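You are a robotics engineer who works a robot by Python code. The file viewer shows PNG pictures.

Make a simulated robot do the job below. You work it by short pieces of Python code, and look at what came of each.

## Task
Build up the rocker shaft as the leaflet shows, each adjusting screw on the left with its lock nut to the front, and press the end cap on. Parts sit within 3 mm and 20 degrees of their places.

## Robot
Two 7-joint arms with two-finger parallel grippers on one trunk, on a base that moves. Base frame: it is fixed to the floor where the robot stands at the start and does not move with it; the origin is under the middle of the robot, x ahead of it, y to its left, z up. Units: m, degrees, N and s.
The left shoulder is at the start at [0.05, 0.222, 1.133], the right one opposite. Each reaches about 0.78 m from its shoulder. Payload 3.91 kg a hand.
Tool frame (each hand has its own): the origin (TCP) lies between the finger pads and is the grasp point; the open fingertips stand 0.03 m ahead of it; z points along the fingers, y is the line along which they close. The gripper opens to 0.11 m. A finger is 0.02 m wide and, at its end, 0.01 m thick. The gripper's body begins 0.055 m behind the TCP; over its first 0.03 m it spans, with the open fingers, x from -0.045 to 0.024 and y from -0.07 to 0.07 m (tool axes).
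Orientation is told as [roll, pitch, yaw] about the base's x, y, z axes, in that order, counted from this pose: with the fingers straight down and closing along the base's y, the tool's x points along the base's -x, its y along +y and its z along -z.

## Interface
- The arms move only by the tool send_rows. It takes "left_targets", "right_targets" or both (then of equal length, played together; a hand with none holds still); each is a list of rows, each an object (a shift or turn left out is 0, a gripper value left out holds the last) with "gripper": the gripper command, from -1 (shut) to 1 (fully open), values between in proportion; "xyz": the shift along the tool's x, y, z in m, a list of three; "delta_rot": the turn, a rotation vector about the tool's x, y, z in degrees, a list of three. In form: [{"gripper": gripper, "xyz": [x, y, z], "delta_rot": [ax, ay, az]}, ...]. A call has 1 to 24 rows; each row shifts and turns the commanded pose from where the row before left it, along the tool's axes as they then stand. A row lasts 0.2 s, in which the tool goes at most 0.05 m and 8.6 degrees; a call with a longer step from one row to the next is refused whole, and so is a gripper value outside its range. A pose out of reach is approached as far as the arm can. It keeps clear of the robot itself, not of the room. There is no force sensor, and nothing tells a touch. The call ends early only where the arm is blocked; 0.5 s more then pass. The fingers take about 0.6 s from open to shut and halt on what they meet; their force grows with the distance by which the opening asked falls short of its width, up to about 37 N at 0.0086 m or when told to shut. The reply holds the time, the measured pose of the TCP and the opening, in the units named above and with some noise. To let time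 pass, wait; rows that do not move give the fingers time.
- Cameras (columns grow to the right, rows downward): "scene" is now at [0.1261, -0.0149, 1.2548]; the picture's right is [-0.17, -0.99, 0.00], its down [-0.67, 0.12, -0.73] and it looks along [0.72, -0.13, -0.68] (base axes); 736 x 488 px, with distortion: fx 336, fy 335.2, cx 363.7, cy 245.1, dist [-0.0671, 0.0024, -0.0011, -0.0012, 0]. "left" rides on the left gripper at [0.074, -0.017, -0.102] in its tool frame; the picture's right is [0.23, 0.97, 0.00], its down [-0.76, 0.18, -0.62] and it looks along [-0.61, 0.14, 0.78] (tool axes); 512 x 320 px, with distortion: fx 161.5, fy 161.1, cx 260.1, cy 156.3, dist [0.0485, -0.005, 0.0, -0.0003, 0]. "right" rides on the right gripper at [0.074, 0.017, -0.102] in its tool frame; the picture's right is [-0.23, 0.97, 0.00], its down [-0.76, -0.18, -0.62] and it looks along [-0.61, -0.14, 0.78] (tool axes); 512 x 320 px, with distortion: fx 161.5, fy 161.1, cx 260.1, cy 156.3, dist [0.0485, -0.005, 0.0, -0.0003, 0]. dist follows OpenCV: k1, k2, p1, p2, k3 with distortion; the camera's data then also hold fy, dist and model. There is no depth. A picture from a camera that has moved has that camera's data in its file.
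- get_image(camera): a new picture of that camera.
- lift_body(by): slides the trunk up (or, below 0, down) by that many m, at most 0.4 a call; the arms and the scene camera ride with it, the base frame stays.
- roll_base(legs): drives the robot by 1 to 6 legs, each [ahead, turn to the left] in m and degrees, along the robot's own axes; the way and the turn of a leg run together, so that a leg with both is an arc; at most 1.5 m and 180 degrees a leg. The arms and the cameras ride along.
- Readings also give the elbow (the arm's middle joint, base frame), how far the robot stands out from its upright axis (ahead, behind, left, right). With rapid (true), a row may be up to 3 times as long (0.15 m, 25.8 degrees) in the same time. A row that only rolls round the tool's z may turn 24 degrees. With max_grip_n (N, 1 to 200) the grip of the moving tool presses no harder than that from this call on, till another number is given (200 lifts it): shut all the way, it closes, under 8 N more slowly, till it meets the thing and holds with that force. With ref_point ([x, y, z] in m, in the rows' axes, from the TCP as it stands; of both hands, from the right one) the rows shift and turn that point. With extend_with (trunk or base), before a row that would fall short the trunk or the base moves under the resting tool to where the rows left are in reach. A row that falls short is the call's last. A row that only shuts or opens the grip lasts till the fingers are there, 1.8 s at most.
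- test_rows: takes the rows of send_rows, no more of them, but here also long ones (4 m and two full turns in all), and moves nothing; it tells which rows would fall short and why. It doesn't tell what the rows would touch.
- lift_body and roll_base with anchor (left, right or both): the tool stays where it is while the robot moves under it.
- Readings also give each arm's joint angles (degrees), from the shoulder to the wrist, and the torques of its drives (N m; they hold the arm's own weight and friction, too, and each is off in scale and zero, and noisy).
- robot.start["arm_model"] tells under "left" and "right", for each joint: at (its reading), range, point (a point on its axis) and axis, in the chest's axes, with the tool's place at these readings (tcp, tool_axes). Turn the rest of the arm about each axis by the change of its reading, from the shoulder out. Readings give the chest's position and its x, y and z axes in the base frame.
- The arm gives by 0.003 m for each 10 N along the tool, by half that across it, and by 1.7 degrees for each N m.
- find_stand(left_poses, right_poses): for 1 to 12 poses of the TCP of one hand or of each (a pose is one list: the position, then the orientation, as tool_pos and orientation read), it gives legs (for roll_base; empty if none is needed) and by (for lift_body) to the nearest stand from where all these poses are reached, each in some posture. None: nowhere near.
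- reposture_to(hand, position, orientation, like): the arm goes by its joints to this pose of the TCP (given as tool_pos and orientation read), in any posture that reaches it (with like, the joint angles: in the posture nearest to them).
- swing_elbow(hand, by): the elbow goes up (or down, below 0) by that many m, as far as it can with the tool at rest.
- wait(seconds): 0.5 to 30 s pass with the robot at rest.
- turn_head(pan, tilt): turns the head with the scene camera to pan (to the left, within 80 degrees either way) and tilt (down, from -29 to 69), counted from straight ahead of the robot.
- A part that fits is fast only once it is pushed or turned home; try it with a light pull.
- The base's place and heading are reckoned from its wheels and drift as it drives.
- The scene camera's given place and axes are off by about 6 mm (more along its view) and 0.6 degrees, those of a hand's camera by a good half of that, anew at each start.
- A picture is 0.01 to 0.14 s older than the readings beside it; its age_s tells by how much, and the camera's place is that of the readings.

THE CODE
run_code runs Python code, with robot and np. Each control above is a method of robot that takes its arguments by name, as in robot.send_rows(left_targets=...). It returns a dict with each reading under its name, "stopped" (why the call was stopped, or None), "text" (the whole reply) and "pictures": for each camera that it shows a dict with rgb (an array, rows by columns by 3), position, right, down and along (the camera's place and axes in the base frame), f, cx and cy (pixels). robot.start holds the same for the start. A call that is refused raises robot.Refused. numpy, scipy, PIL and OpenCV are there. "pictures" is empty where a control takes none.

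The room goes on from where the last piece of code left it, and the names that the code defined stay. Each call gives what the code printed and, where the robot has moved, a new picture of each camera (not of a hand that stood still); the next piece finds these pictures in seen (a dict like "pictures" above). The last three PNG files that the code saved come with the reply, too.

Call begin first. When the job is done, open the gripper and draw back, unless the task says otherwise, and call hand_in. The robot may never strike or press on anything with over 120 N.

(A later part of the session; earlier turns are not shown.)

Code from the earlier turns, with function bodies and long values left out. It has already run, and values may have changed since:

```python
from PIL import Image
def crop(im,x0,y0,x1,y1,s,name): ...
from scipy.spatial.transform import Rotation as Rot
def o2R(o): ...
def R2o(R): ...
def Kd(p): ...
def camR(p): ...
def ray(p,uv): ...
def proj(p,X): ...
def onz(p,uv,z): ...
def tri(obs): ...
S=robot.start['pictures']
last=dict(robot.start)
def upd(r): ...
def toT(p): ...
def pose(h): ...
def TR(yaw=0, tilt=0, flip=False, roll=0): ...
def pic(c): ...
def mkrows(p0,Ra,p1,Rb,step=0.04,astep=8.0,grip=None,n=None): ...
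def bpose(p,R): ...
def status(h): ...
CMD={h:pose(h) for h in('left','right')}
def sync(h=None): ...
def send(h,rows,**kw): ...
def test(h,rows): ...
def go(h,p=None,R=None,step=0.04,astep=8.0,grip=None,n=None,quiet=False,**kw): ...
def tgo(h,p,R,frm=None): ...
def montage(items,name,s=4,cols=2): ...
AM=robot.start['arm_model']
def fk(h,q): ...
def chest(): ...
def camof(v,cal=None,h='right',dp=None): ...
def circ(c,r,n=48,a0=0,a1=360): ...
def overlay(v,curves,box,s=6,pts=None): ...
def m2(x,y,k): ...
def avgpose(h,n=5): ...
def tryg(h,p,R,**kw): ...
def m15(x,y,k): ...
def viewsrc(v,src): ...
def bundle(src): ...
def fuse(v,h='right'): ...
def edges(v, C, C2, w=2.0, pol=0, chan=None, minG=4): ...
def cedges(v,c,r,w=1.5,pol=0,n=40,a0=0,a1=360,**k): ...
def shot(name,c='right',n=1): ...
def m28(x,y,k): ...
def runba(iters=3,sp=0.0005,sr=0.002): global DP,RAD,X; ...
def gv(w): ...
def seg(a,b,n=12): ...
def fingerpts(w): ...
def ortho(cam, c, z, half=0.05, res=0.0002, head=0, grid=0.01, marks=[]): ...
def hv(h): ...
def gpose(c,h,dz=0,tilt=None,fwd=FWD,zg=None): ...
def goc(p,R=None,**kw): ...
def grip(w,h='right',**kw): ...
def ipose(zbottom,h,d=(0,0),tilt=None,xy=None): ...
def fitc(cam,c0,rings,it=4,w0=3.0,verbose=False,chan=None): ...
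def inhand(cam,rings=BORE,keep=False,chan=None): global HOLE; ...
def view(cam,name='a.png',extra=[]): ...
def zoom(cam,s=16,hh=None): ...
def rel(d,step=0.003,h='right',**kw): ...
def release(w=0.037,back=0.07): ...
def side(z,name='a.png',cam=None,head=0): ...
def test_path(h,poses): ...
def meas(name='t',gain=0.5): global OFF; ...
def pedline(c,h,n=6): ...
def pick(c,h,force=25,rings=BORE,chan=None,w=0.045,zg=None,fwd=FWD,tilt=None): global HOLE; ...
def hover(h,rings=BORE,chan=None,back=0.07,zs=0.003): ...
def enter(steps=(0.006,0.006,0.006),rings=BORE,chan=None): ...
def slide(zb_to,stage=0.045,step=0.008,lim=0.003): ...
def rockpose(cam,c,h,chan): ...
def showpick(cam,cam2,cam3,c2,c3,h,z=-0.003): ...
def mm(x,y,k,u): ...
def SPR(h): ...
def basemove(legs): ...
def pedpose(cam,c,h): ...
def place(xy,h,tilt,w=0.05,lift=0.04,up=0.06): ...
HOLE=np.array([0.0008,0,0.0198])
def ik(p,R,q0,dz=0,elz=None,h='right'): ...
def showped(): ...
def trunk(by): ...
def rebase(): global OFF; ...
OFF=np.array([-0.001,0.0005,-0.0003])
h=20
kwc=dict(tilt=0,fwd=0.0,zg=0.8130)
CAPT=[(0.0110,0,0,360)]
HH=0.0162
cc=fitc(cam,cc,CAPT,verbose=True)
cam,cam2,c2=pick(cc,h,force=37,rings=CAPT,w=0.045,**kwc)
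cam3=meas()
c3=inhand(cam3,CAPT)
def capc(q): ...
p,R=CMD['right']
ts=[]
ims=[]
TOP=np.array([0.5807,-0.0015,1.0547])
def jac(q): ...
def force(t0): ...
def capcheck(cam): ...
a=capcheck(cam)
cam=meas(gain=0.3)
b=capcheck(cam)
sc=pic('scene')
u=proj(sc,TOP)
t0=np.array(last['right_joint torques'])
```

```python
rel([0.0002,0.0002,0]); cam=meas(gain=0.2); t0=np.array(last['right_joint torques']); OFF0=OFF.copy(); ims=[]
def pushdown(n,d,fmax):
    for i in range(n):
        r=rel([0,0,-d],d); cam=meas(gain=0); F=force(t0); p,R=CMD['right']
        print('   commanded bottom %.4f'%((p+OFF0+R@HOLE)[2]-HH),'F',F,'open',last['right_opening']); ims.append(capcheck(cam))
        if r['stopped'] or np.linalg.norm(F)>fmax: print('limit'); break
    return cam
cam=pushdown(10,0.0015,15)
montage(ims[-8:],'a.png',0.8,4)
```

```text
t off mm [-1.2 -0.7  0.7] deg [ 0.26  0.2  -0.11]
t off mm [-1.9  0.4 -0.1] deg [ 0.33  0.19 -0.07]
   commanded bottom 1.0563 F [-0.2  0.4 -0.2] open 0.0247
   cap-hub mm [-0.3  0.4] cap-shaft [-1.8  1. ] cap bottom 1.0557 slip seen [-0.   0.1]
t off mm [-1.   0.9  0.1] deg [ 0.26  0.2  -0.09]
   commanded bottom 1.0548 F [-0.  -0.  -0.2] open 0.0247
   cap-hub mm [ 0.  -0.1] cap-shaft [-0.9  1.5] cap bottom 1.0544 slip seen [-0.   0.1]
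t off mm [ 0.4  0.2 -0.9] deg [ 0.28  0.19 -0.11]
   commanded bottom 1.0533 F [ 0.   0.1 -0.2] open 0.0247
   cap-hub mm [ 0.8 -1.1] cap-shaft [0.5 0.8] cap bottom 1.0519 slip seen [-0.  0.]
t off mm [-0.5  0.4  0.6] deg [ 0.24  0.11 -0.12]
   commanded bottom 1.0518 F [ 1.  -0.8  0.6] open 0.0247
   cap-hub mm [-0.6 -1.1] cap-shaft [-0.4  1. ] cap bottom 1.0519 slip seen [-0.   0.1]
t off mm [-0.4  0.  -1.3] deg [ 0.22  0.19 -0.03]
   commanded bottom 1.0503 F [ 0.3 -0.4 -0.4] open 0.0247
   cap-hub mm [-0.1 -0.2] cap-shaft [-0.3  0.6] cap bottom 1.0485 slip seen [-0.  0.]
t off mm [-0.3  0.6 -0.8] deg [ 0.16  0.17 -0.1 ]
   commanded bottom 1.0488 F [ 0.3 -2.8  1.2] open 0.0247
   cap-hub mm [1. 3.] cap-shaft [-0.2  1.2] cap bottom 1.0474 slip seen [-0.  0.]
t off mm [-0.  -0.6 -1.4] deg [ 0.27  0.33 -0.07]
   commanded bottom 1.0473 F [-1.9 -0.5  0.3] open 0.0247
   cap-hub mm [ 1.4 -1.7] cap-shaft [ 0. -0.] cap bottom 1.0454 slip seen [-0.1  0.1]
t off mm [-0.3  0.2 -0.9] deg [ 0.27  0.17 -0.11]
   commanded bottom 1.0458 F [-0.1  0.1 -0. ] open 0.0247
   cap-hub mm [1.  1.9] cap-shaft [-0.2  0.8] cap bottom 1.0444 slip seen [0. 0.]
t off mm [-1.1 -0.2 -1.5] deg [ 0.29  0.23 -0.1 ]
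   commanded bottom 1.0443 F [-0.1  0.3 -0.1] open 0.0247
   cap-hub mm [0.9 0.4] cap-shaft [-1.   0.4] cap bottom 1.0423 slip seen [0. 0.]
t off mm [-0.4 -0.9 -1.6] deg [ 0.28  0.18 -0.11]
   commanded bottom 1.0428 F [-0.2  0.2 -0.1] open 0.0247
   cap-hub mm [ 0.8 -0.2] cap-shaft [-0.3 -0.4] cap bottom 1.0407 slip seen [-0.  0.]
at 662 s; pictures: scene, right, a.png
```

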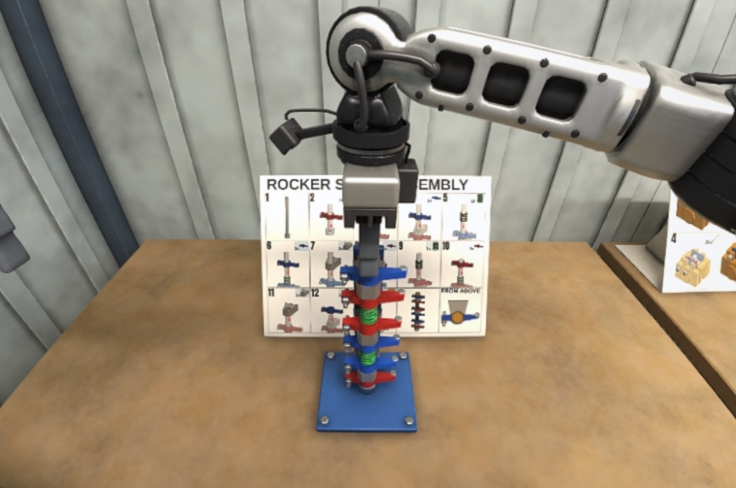

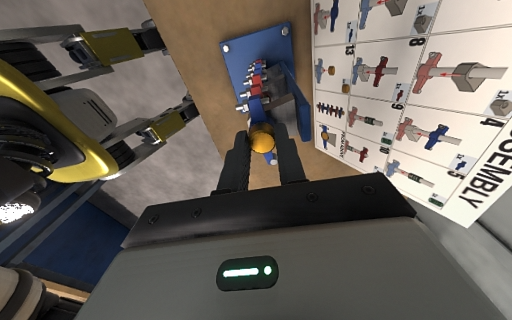

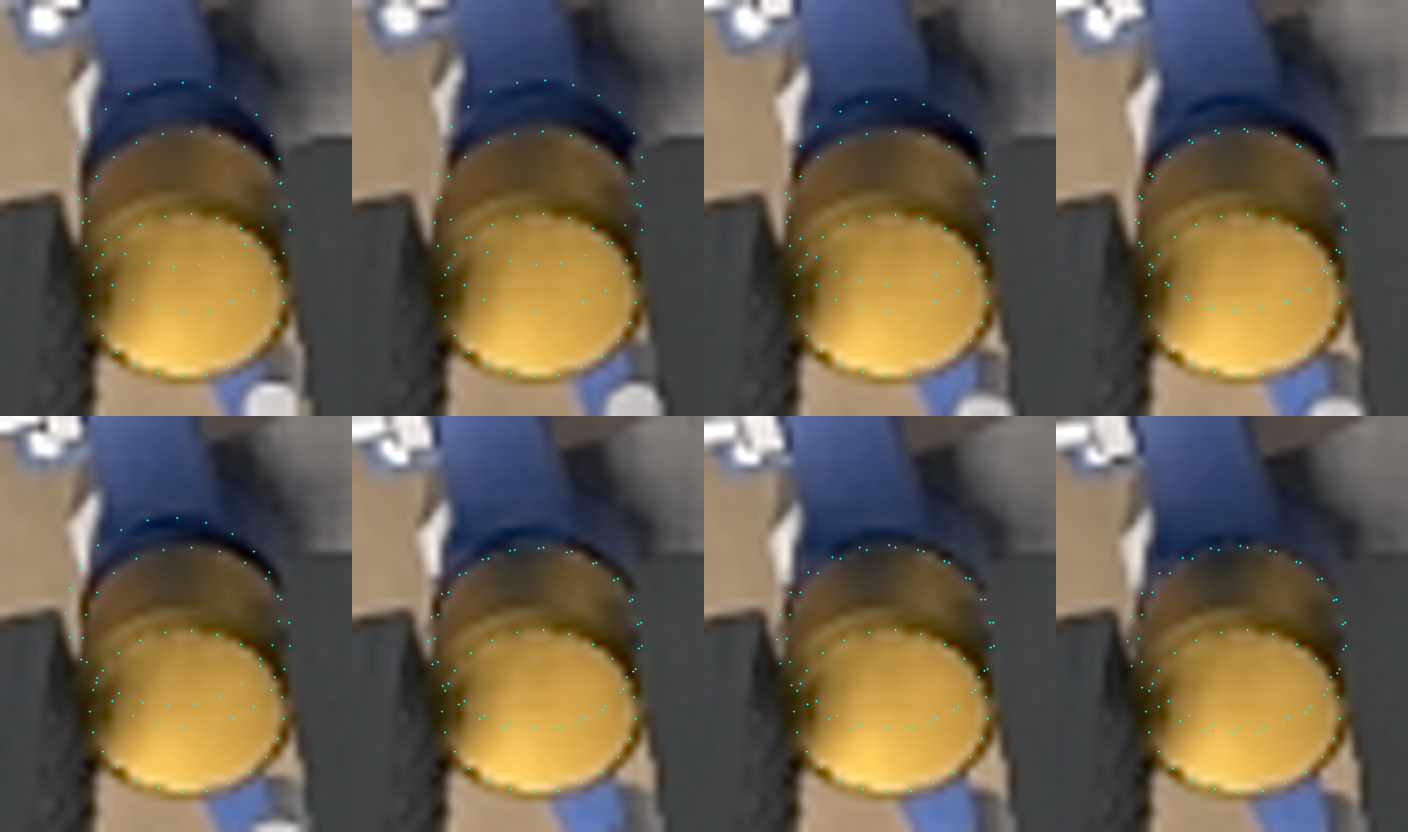

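```python
ims=[]; cam=pushdown(12,0.0012,35); montage(ims[-8:],'a.png',0.8,4)
```

```text
t off mm [-0.3 -1.  -0.5] deg [ 0.29  0.19 -0.09]
   commanded bottom 1.0416 F [-1.8 -0.6  4.2] open 0.0247
   cap-hub mm [ 0.5 -0.3] cap-shaft [-0.2 -0.4] cap bottom 1.0406 slip seen [-0.  0.]
t off mm [-0.4 -0.8  0.7] deg [ 0.2   0.08 -0.18]
   commanded bottom 1.0404 F [-0.2 -2.2  6.2] open 0.0247
   cap-hub mm [ 0.6 -0.2] cap-shaft [-0.3 -0.3] cap bottom 1.0406 slip seen [-0.  0.]
t off mm [-0.7 -0.4  2.2] deg [ 0.02 -0.08 -0.21]
   commanded bottom 1.0392 F [ 0.  -0.3  8.2] open 0.0247
   cap-hub mm [0.5 0.4] cap-shaft [-0.5  0.1] cap bottom 1.0409 slip seen [-0.  0.]
t off mm [-0.8 -0.1  3.4] deg [ 0.14 -0.14 -0.16]
   commanded bottom 1.0380 F [0.5 1.2 9.8] open 0.0247
   cap-hub mm [ 0.4 -0.1] cap-shaft [-0.6  0.5] cap bottom 1.0409 slip seen [0. 0.]
t off mm [-0.8 -0.   4.6] deg [ 0.06 -0.07 -0.17]
   commanded bottom 1.0368 F [-1.7 -0.9 11.7] open 0.0247
   cap-hub mm [0.4 0.1] cap-shaft [-0.6  0.5] cap bottom 1.0409 slip seen [-0.   0.1]
t off mm [-0.8 -0.   5.8] deg [ 0.05 -0.15 -0.24]
   commanded bottom 1.0356 F [-1.5 -1.3 13.5] open 0.0247
   cap-hub mm [0.5 0. ] cap-shaft [-0.6  0.5] cap bottom 1.0409 slip seen [0. 0.]
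t off mm [-0.8 -0.1  7. ] deg [ 0.05 -0.17 -0.25]
   commanded bottom 1.0344 F [-1.7 -1.5 15.4] open 0.0247
   cap-hub mm [0.5 0.1] cap-shaft [-0.6  0.4] cap bottom 1.0409 slip seen [0. 0.]
t off mm [-0.9 -0.   8.3] deg [ 0.03 -0.31 -0.23]
   commanded bottom 1.0332 F [ 0.1 -3.1 17.6] open 0.0247
   cap-hub mm [0.5 0. ] cap-shaft [-0.6  0.5] cap bottom 1.0410 slip seen [0. 0.]
t off mm [-0.6 -0.2  9.6] deg [-0.   -0.5  -0.41]
   commanded bottom 1.0320 F [ 0.3 -3.7 23.1] open 0.0247
   cap-hub mm [0.4 0.2] cap-shaft [-0.3  0.3] cap bottom 1.0411 slip seen [ 0. -0.]
t off mm [-0.6 -0.2 10.8] deg [-0.   -0.5  -0.41]
   commanded bottom 1.0308 F [ 0.3 -3.6 23. ] open 0.0247
   cap-hub mm [0.5 0. ] cap-shaft [-0.3  0.3] cap bottom 1.0411 slip seen [ 0.1 -0.1]
t off mm [-0.1  0.6 10.9] deg [ 0.31 -0.58 -0.15]
   commanded bottom 1.0296 F [ 2.3 -3.4 24.4] open 0.0245
   cap-hub mm [0.3 0.4] cap-shaft [0.2 1.2] cap bottom 1.0400 slip seen [-0.2 -1.2]
t off mm [-0.1  0.6 12.1] deg [ 0.35 -0.48 -0.12]
   commanded bottom 1.0284 F [ 0.1 -3.8 22.9] open 0.0245
   cap-hub mm [0.3 0.4] cap-shaft [0.2 1.2] cap bottom 1.0399 slip seen [-0.2 -1.2]
at 675 s; pictures: scene, a.png
```

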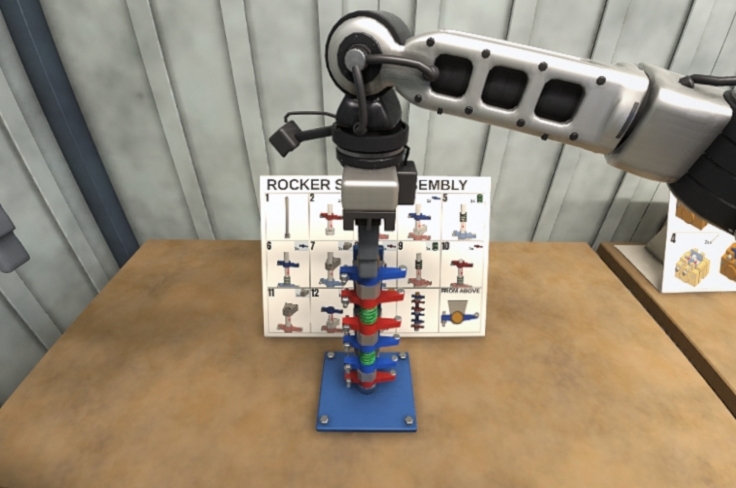

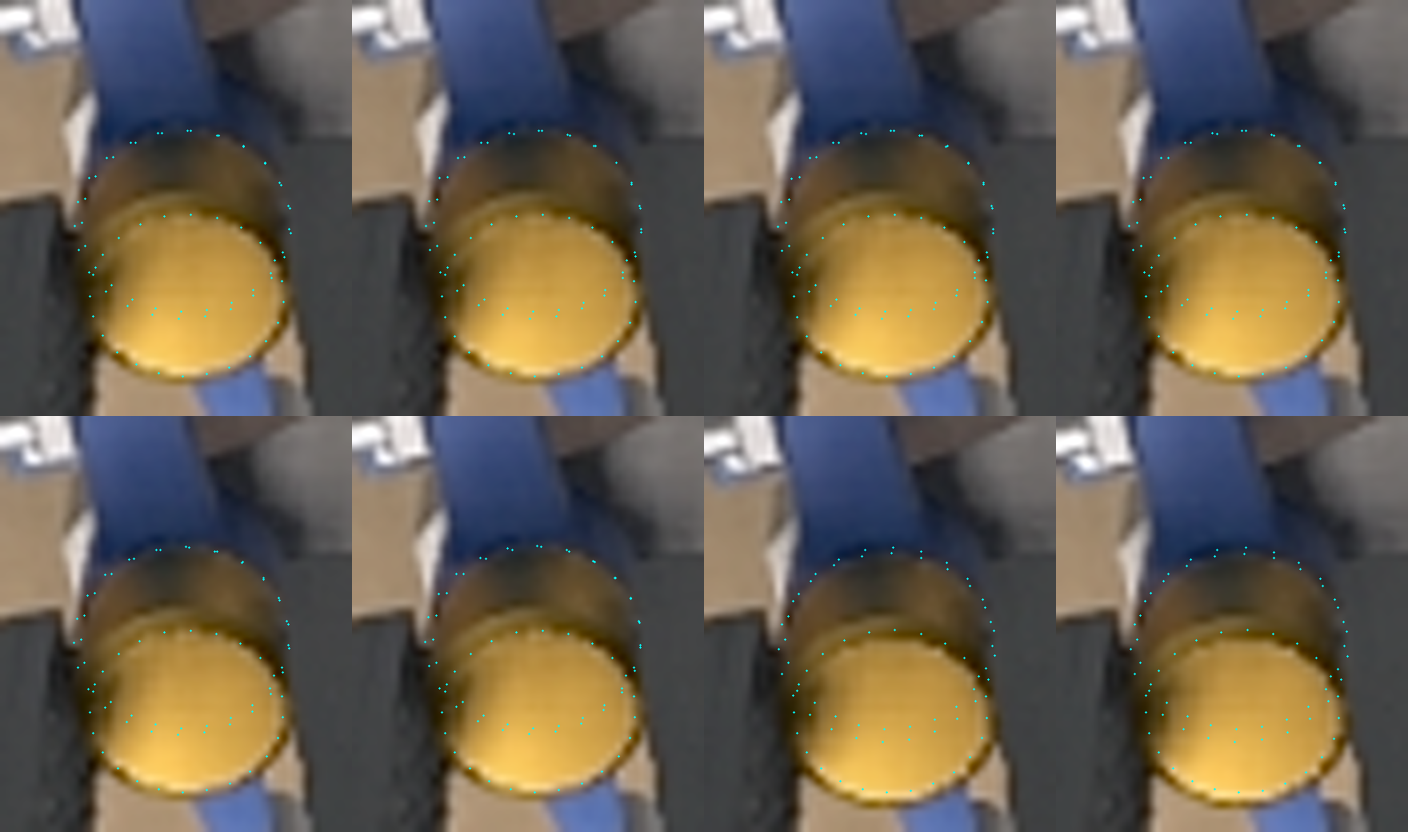

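```python
ims=[]
def pullup(steps,fmin):
    for d in steps:
        r=rel([0,0,d],0.002); cam=meas(gain=0); F=force(t0); p,R=CMD['right']
        print('   commanded bottom %.4f'%((p+OFF0+R@HOLE)[2]-HH),'F',F,'open',last['right_opening']); ims.append(capcheck(cam))
        if F[2]<fmin: print('limit'); break
    return cam
cam=pullup([0.006,0.004,0.002,0.0015,0.0015,0.0015,0.0015],-5.5); montage(ims[-8:],'a.png',0.8,4)
```

```text
t off mm [0.1 0.5 6.1] deg [ 0.23 -0.41 -0.11]
   commanded bottom 1.0344 F [ 0.  -3.1 13.6] open 0.0245
   cap-hub mm [0.2 0.6] cap-shaft [0.4 1. ] cap bottom 1.0400 slip seen [-0.2 -1.2]
t off mm [-0.   0.4  2.6] deg [ 0.18 -0.34 -0.02]
   commanded bottom 1.0384 F [-0.1 -0.6  6.5] open 0.0245
   cap-hub mm [0.5 0.7] cap-shaft [0.2 0.9] cap bottom 1.0404 slip seen [-0.2 -1.2]
t off mm [-1.   0.6  0.5] deg [ 0.14 -0.29  0.01]
   commanded bottom 1.0404 F [-0.3 -0.6  3.6] open 0.0245
   cap-hub mm [0.5 0.7] cap-shaft [-0.8  1.2] cap bottom 1.0404 slip seen [-0.2 -1.2]
t off mm [-1.   0.6 -1. ] deg [ 0.13 -0.22  0.08]
   commanded bottom 1.0419 F [-0.1 -0.1  0.2] open 0.0245
   cap-hub mm [0.6 0.8] cap-shaft [-0.8  1.1] cap bottom 1.0404 slip seen [-0.3 -1.2]
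t off mm [-0.9  0.7 -2.5] deg [ 0.11 -0.18  0.11]
   commanded bottom 1.0434 F [-2.1 -0.2 -1.7] open 0.0245
   cap-hub mm [0.5 0.7] cap-shaft [-0.7  1.2] cap bottom 1.0404 slip seen [-0.3 -1.2]
t off mm [-0.5  0.3 -3.6] deg [ 0.06 -0.1   0.03]
   commanded bottom 1.0449 F [-2.5 -0.1 -5.4] open 0.0245
   cap-hub mm [0.6 1. ] cap-shaft [-0.4  0.8] cap bottom 1.0408 slip seen [-0.3 -1.2]
t off mm [-0.6  0.3 -5. ] deg [ 0.05 -0.03  0.03]
   commanded bottom 1.0464 F [-2.4  0.3 -7.4] open 0.0245
   cap-hub mm [0.7 0.9] cap-shaft [-0.4  0.8] cap bottom 1.0408 slip seen [-0.3 -1.2]
limit
at 682 s; pictures: scene, a.png
```

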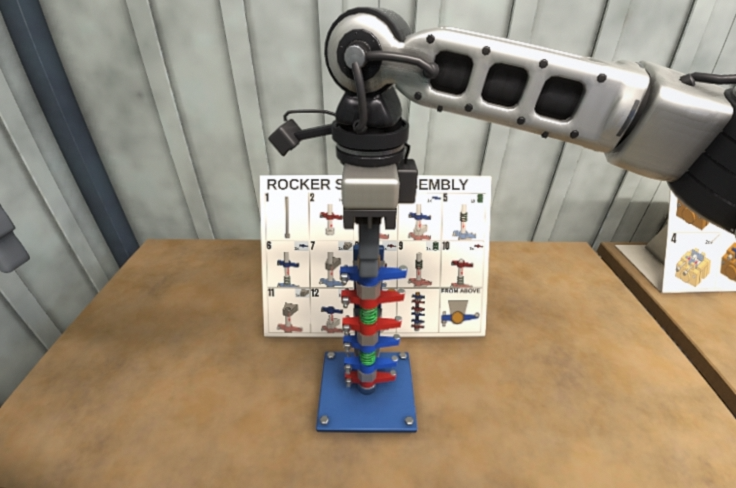

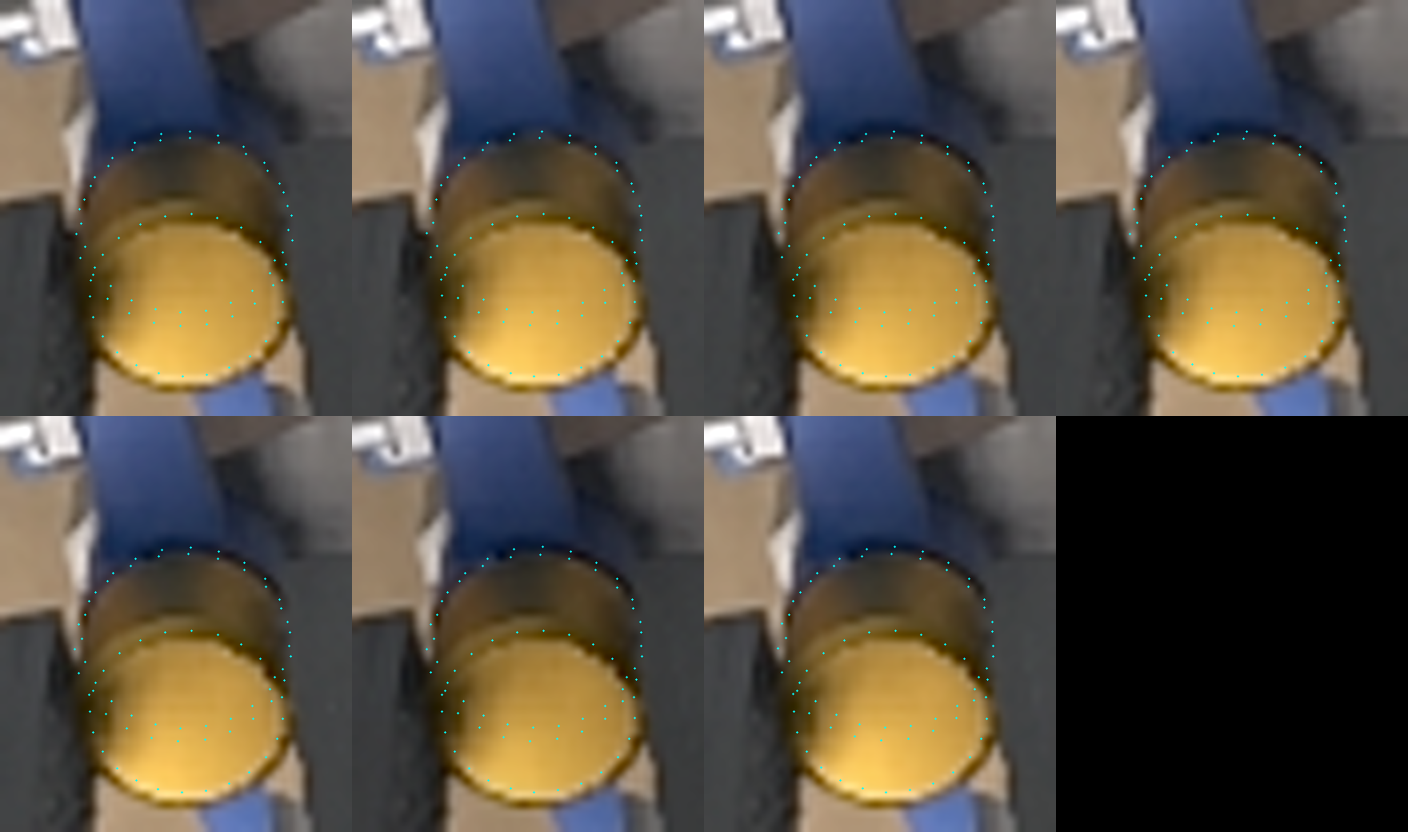

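```python
rel([0,0,-0.011],0.002); cam=meas(gain=0); print(force(t0))
rel([0,0,0.006],0.002); cam=meas(gain=0); print(force(t0))
grip(0.036); upd(robot.wait(seconds=0.5))
rel([0,0,0.02],0.005); rel([0,0,0.03],0.015)
cam=meas('fin1',0.3)
assert tryg('right',[0.58,-0.035,1.10],TR(90,30,True),quiet=True,grip=1); camt=meas('fin2',0.3)
montage([ortho(camt,TOP,1.039,half=0.06),ortho(cam,TOP,1.039,half=0.06)],'a.png',1)
```

```text
t off mm [-0.7  0.3  6. ] deg [ 0.14 -0.15  0.02]
[ 0.1 -1.  13.8]
t off mm [-0.6  0.3 -0.1] deg [ 0.05 -0.12  0.02]
[-0.6 -2.2  2.4]
opening 0.0357
fin1 off mm [-1.7  0.4 -1.2] deg [ 0.01 -0.17  0.04]
fin2 off mm [-0.3 -1.  -1.1] deg [ 0.   -0.33 -0.04]
at 691 s; pictures: scene, right, a.png
```

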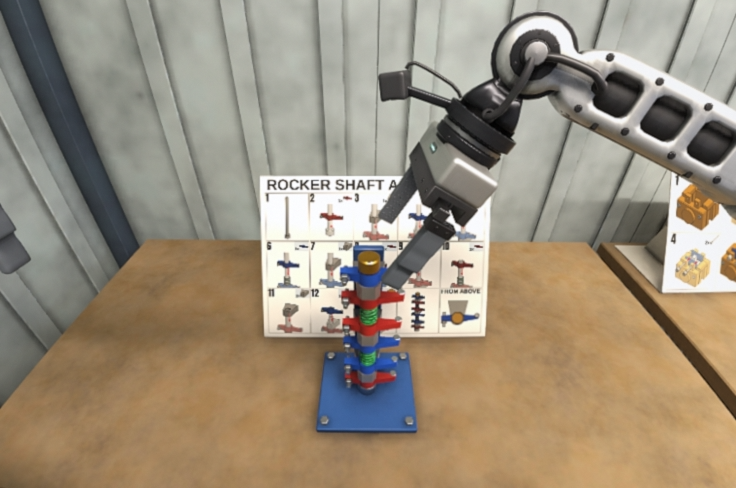

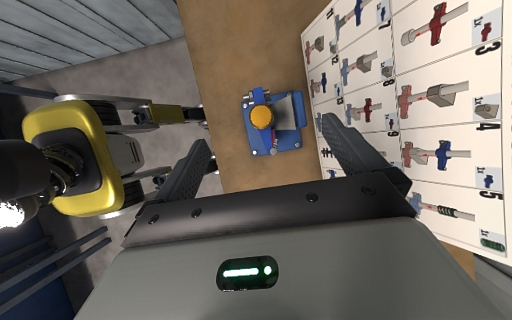

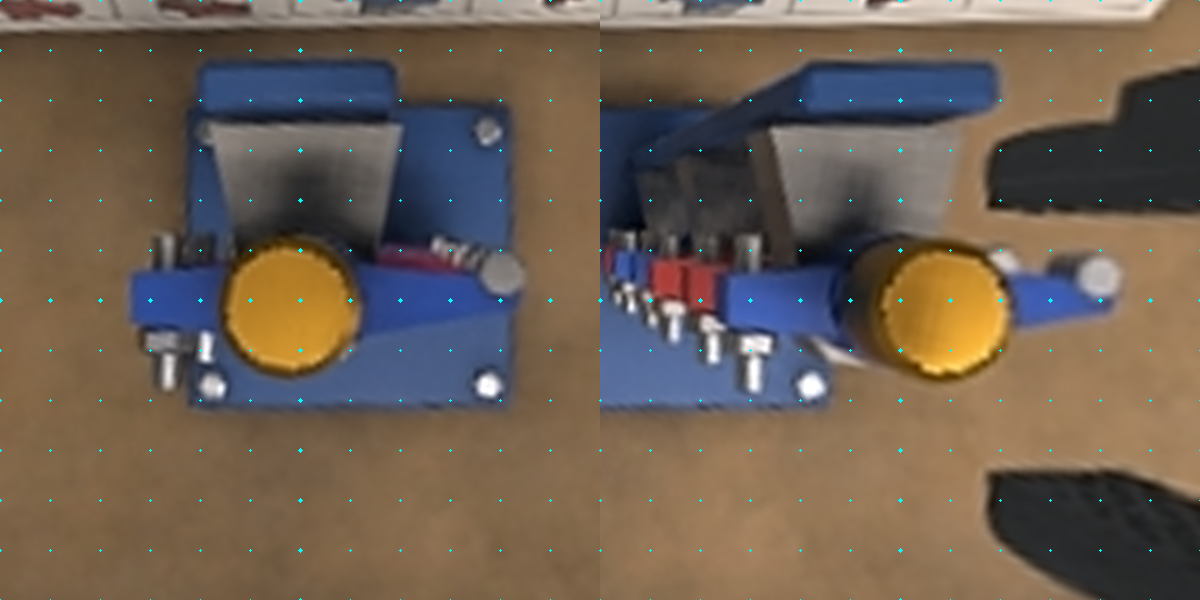

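```python
assert tryg('right',[0.56,-0.2,1.13],TR(80,30,True),quiet=True)
assert tryg('right',[0.50,-0.36,1.13],TR(50,30,True),quiet=True)
r=upd(robot.lift_body(by=-0.15)); r=upd(robot.turn_head(pan=0,tilt=25)); upd(robot.wait(seconds=1)); sync()
sc=pic('scene'); sc['rgb']=np.mean([pic('scene')['rgb'] for i in range(5)],0).astype(np.uint8)
u=proj(sc,[0.58,0,0.93]); u1=proj(sc,[0.58,0,1.07]); u2=proj(sc,[0.58,0,0.78])
a=overlay(sc,[],(u[0]-75,u1[1]-10,u[0]+75,u2[1]+10),4)
b=overlay(sc,[],(u[0]-50,u1[1]-5,u[0]+60,u1[1]+110),7)
montage([a,b],'a.png',1); status('right'); status('left')
# neighbours unchanged?
print('leaflet corners',onz(toT(S['scene']),(117,283),0.781),onz(toT(S['scene']),(321,222),0.781))
Image.fromarray(overlay(sc,[seg([0.692,0.19,0.781],[0.692,-0.228,0.781],15)],(100,60,640,420),2)).save('b.png')
```

```text
right p [ 0.4997 -0.3572  0.9785] z [ 0.3244  0.3785 -0.8669] y [ 0.766  -0.6428  0.0061] open 0.11 J [99.0, 93.0, -69.4, 114.5, -65.1, 89.2, -22.6] el [ 0.2    -0.5187  1.0126]
left p [0.4714 0.3389 1.0146] z [-0.0032  0.0023 -1.    ] y [-0.1668 -0.986  -0.0017] open 0.1099 J [141.6, 71.8, -108.4, 111.1, -63.5, 112.9, 32.1] el [0.2644 0.4994 1.0863]
leaflet corners [0.6894 0.1909 0.781 ] [ 0.6867 -0.2277  0.781 ]
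at 699 s; pictures: scene, right, left, a.png, b.png
```

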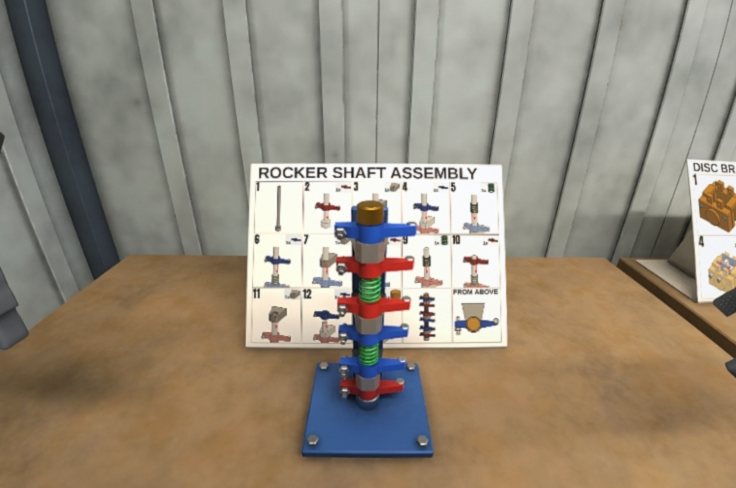

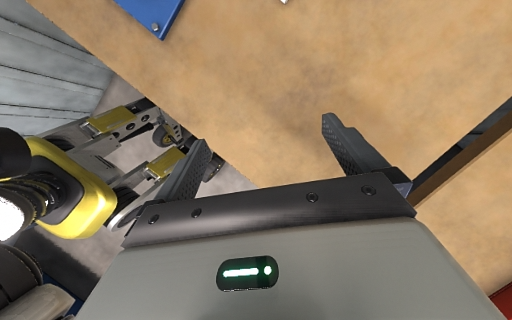

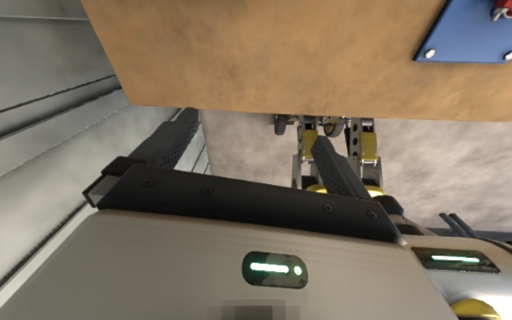

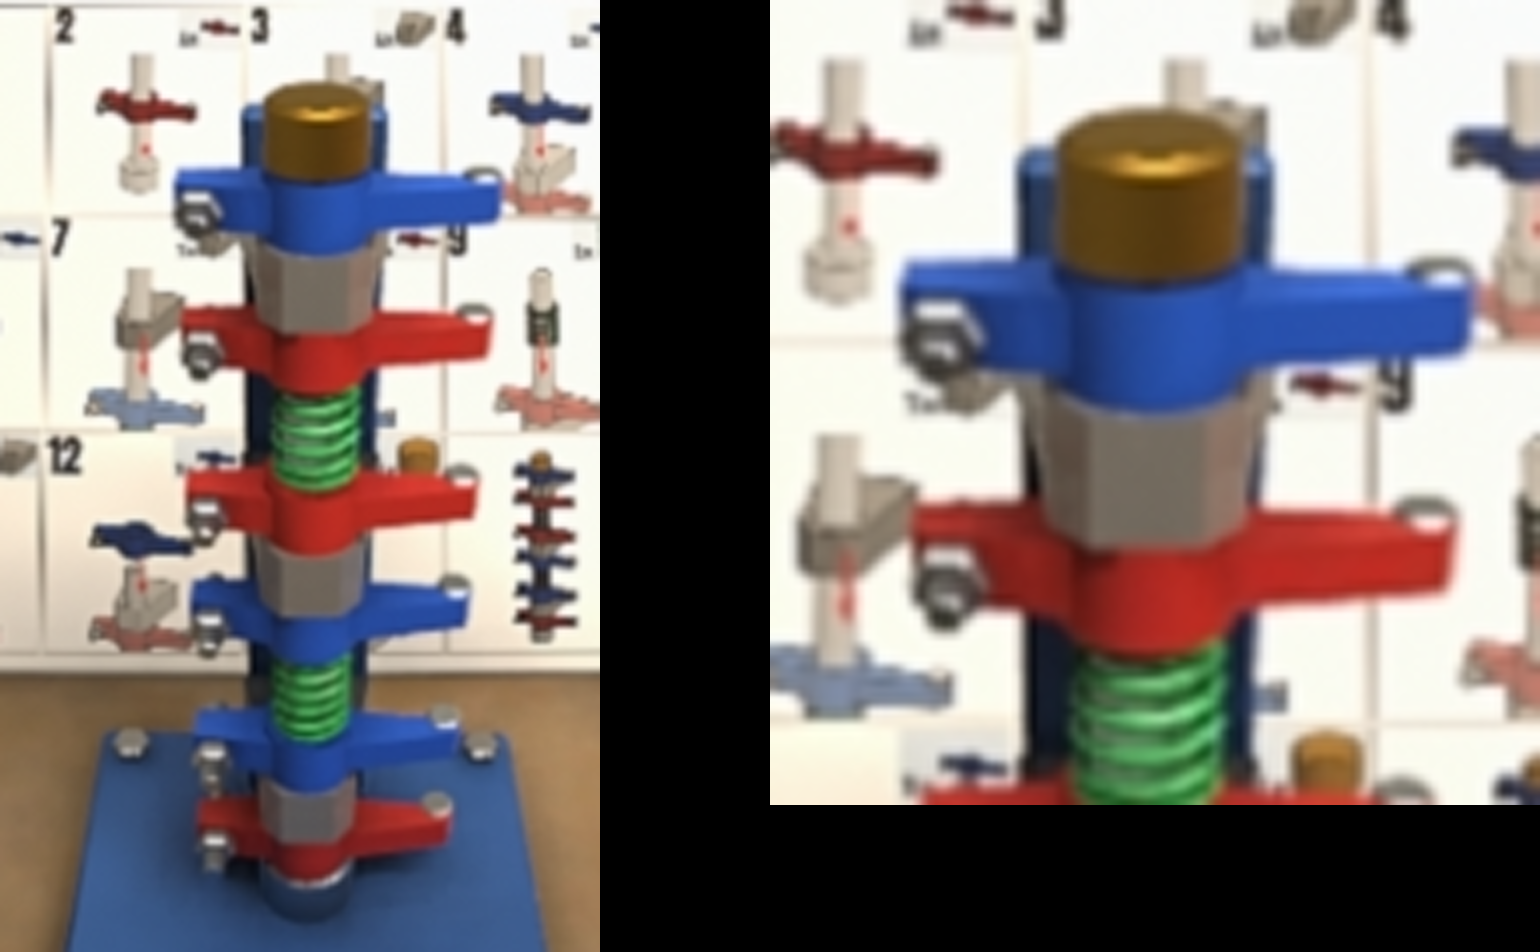

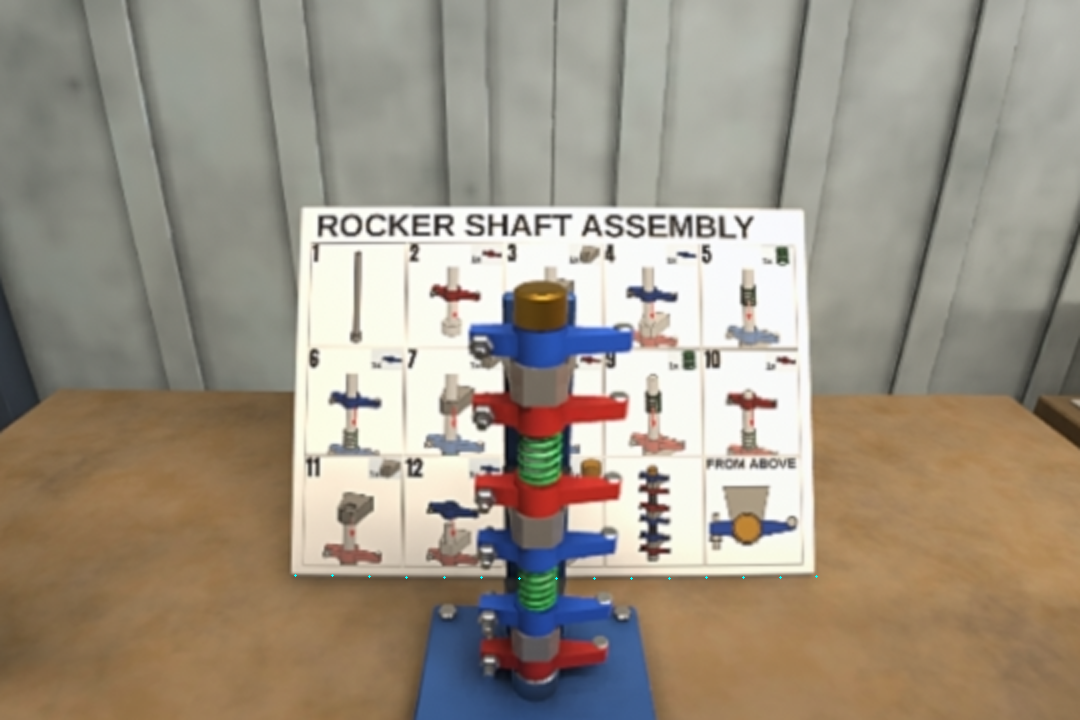

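Request:
hand_in()

```text
Handed in.
```

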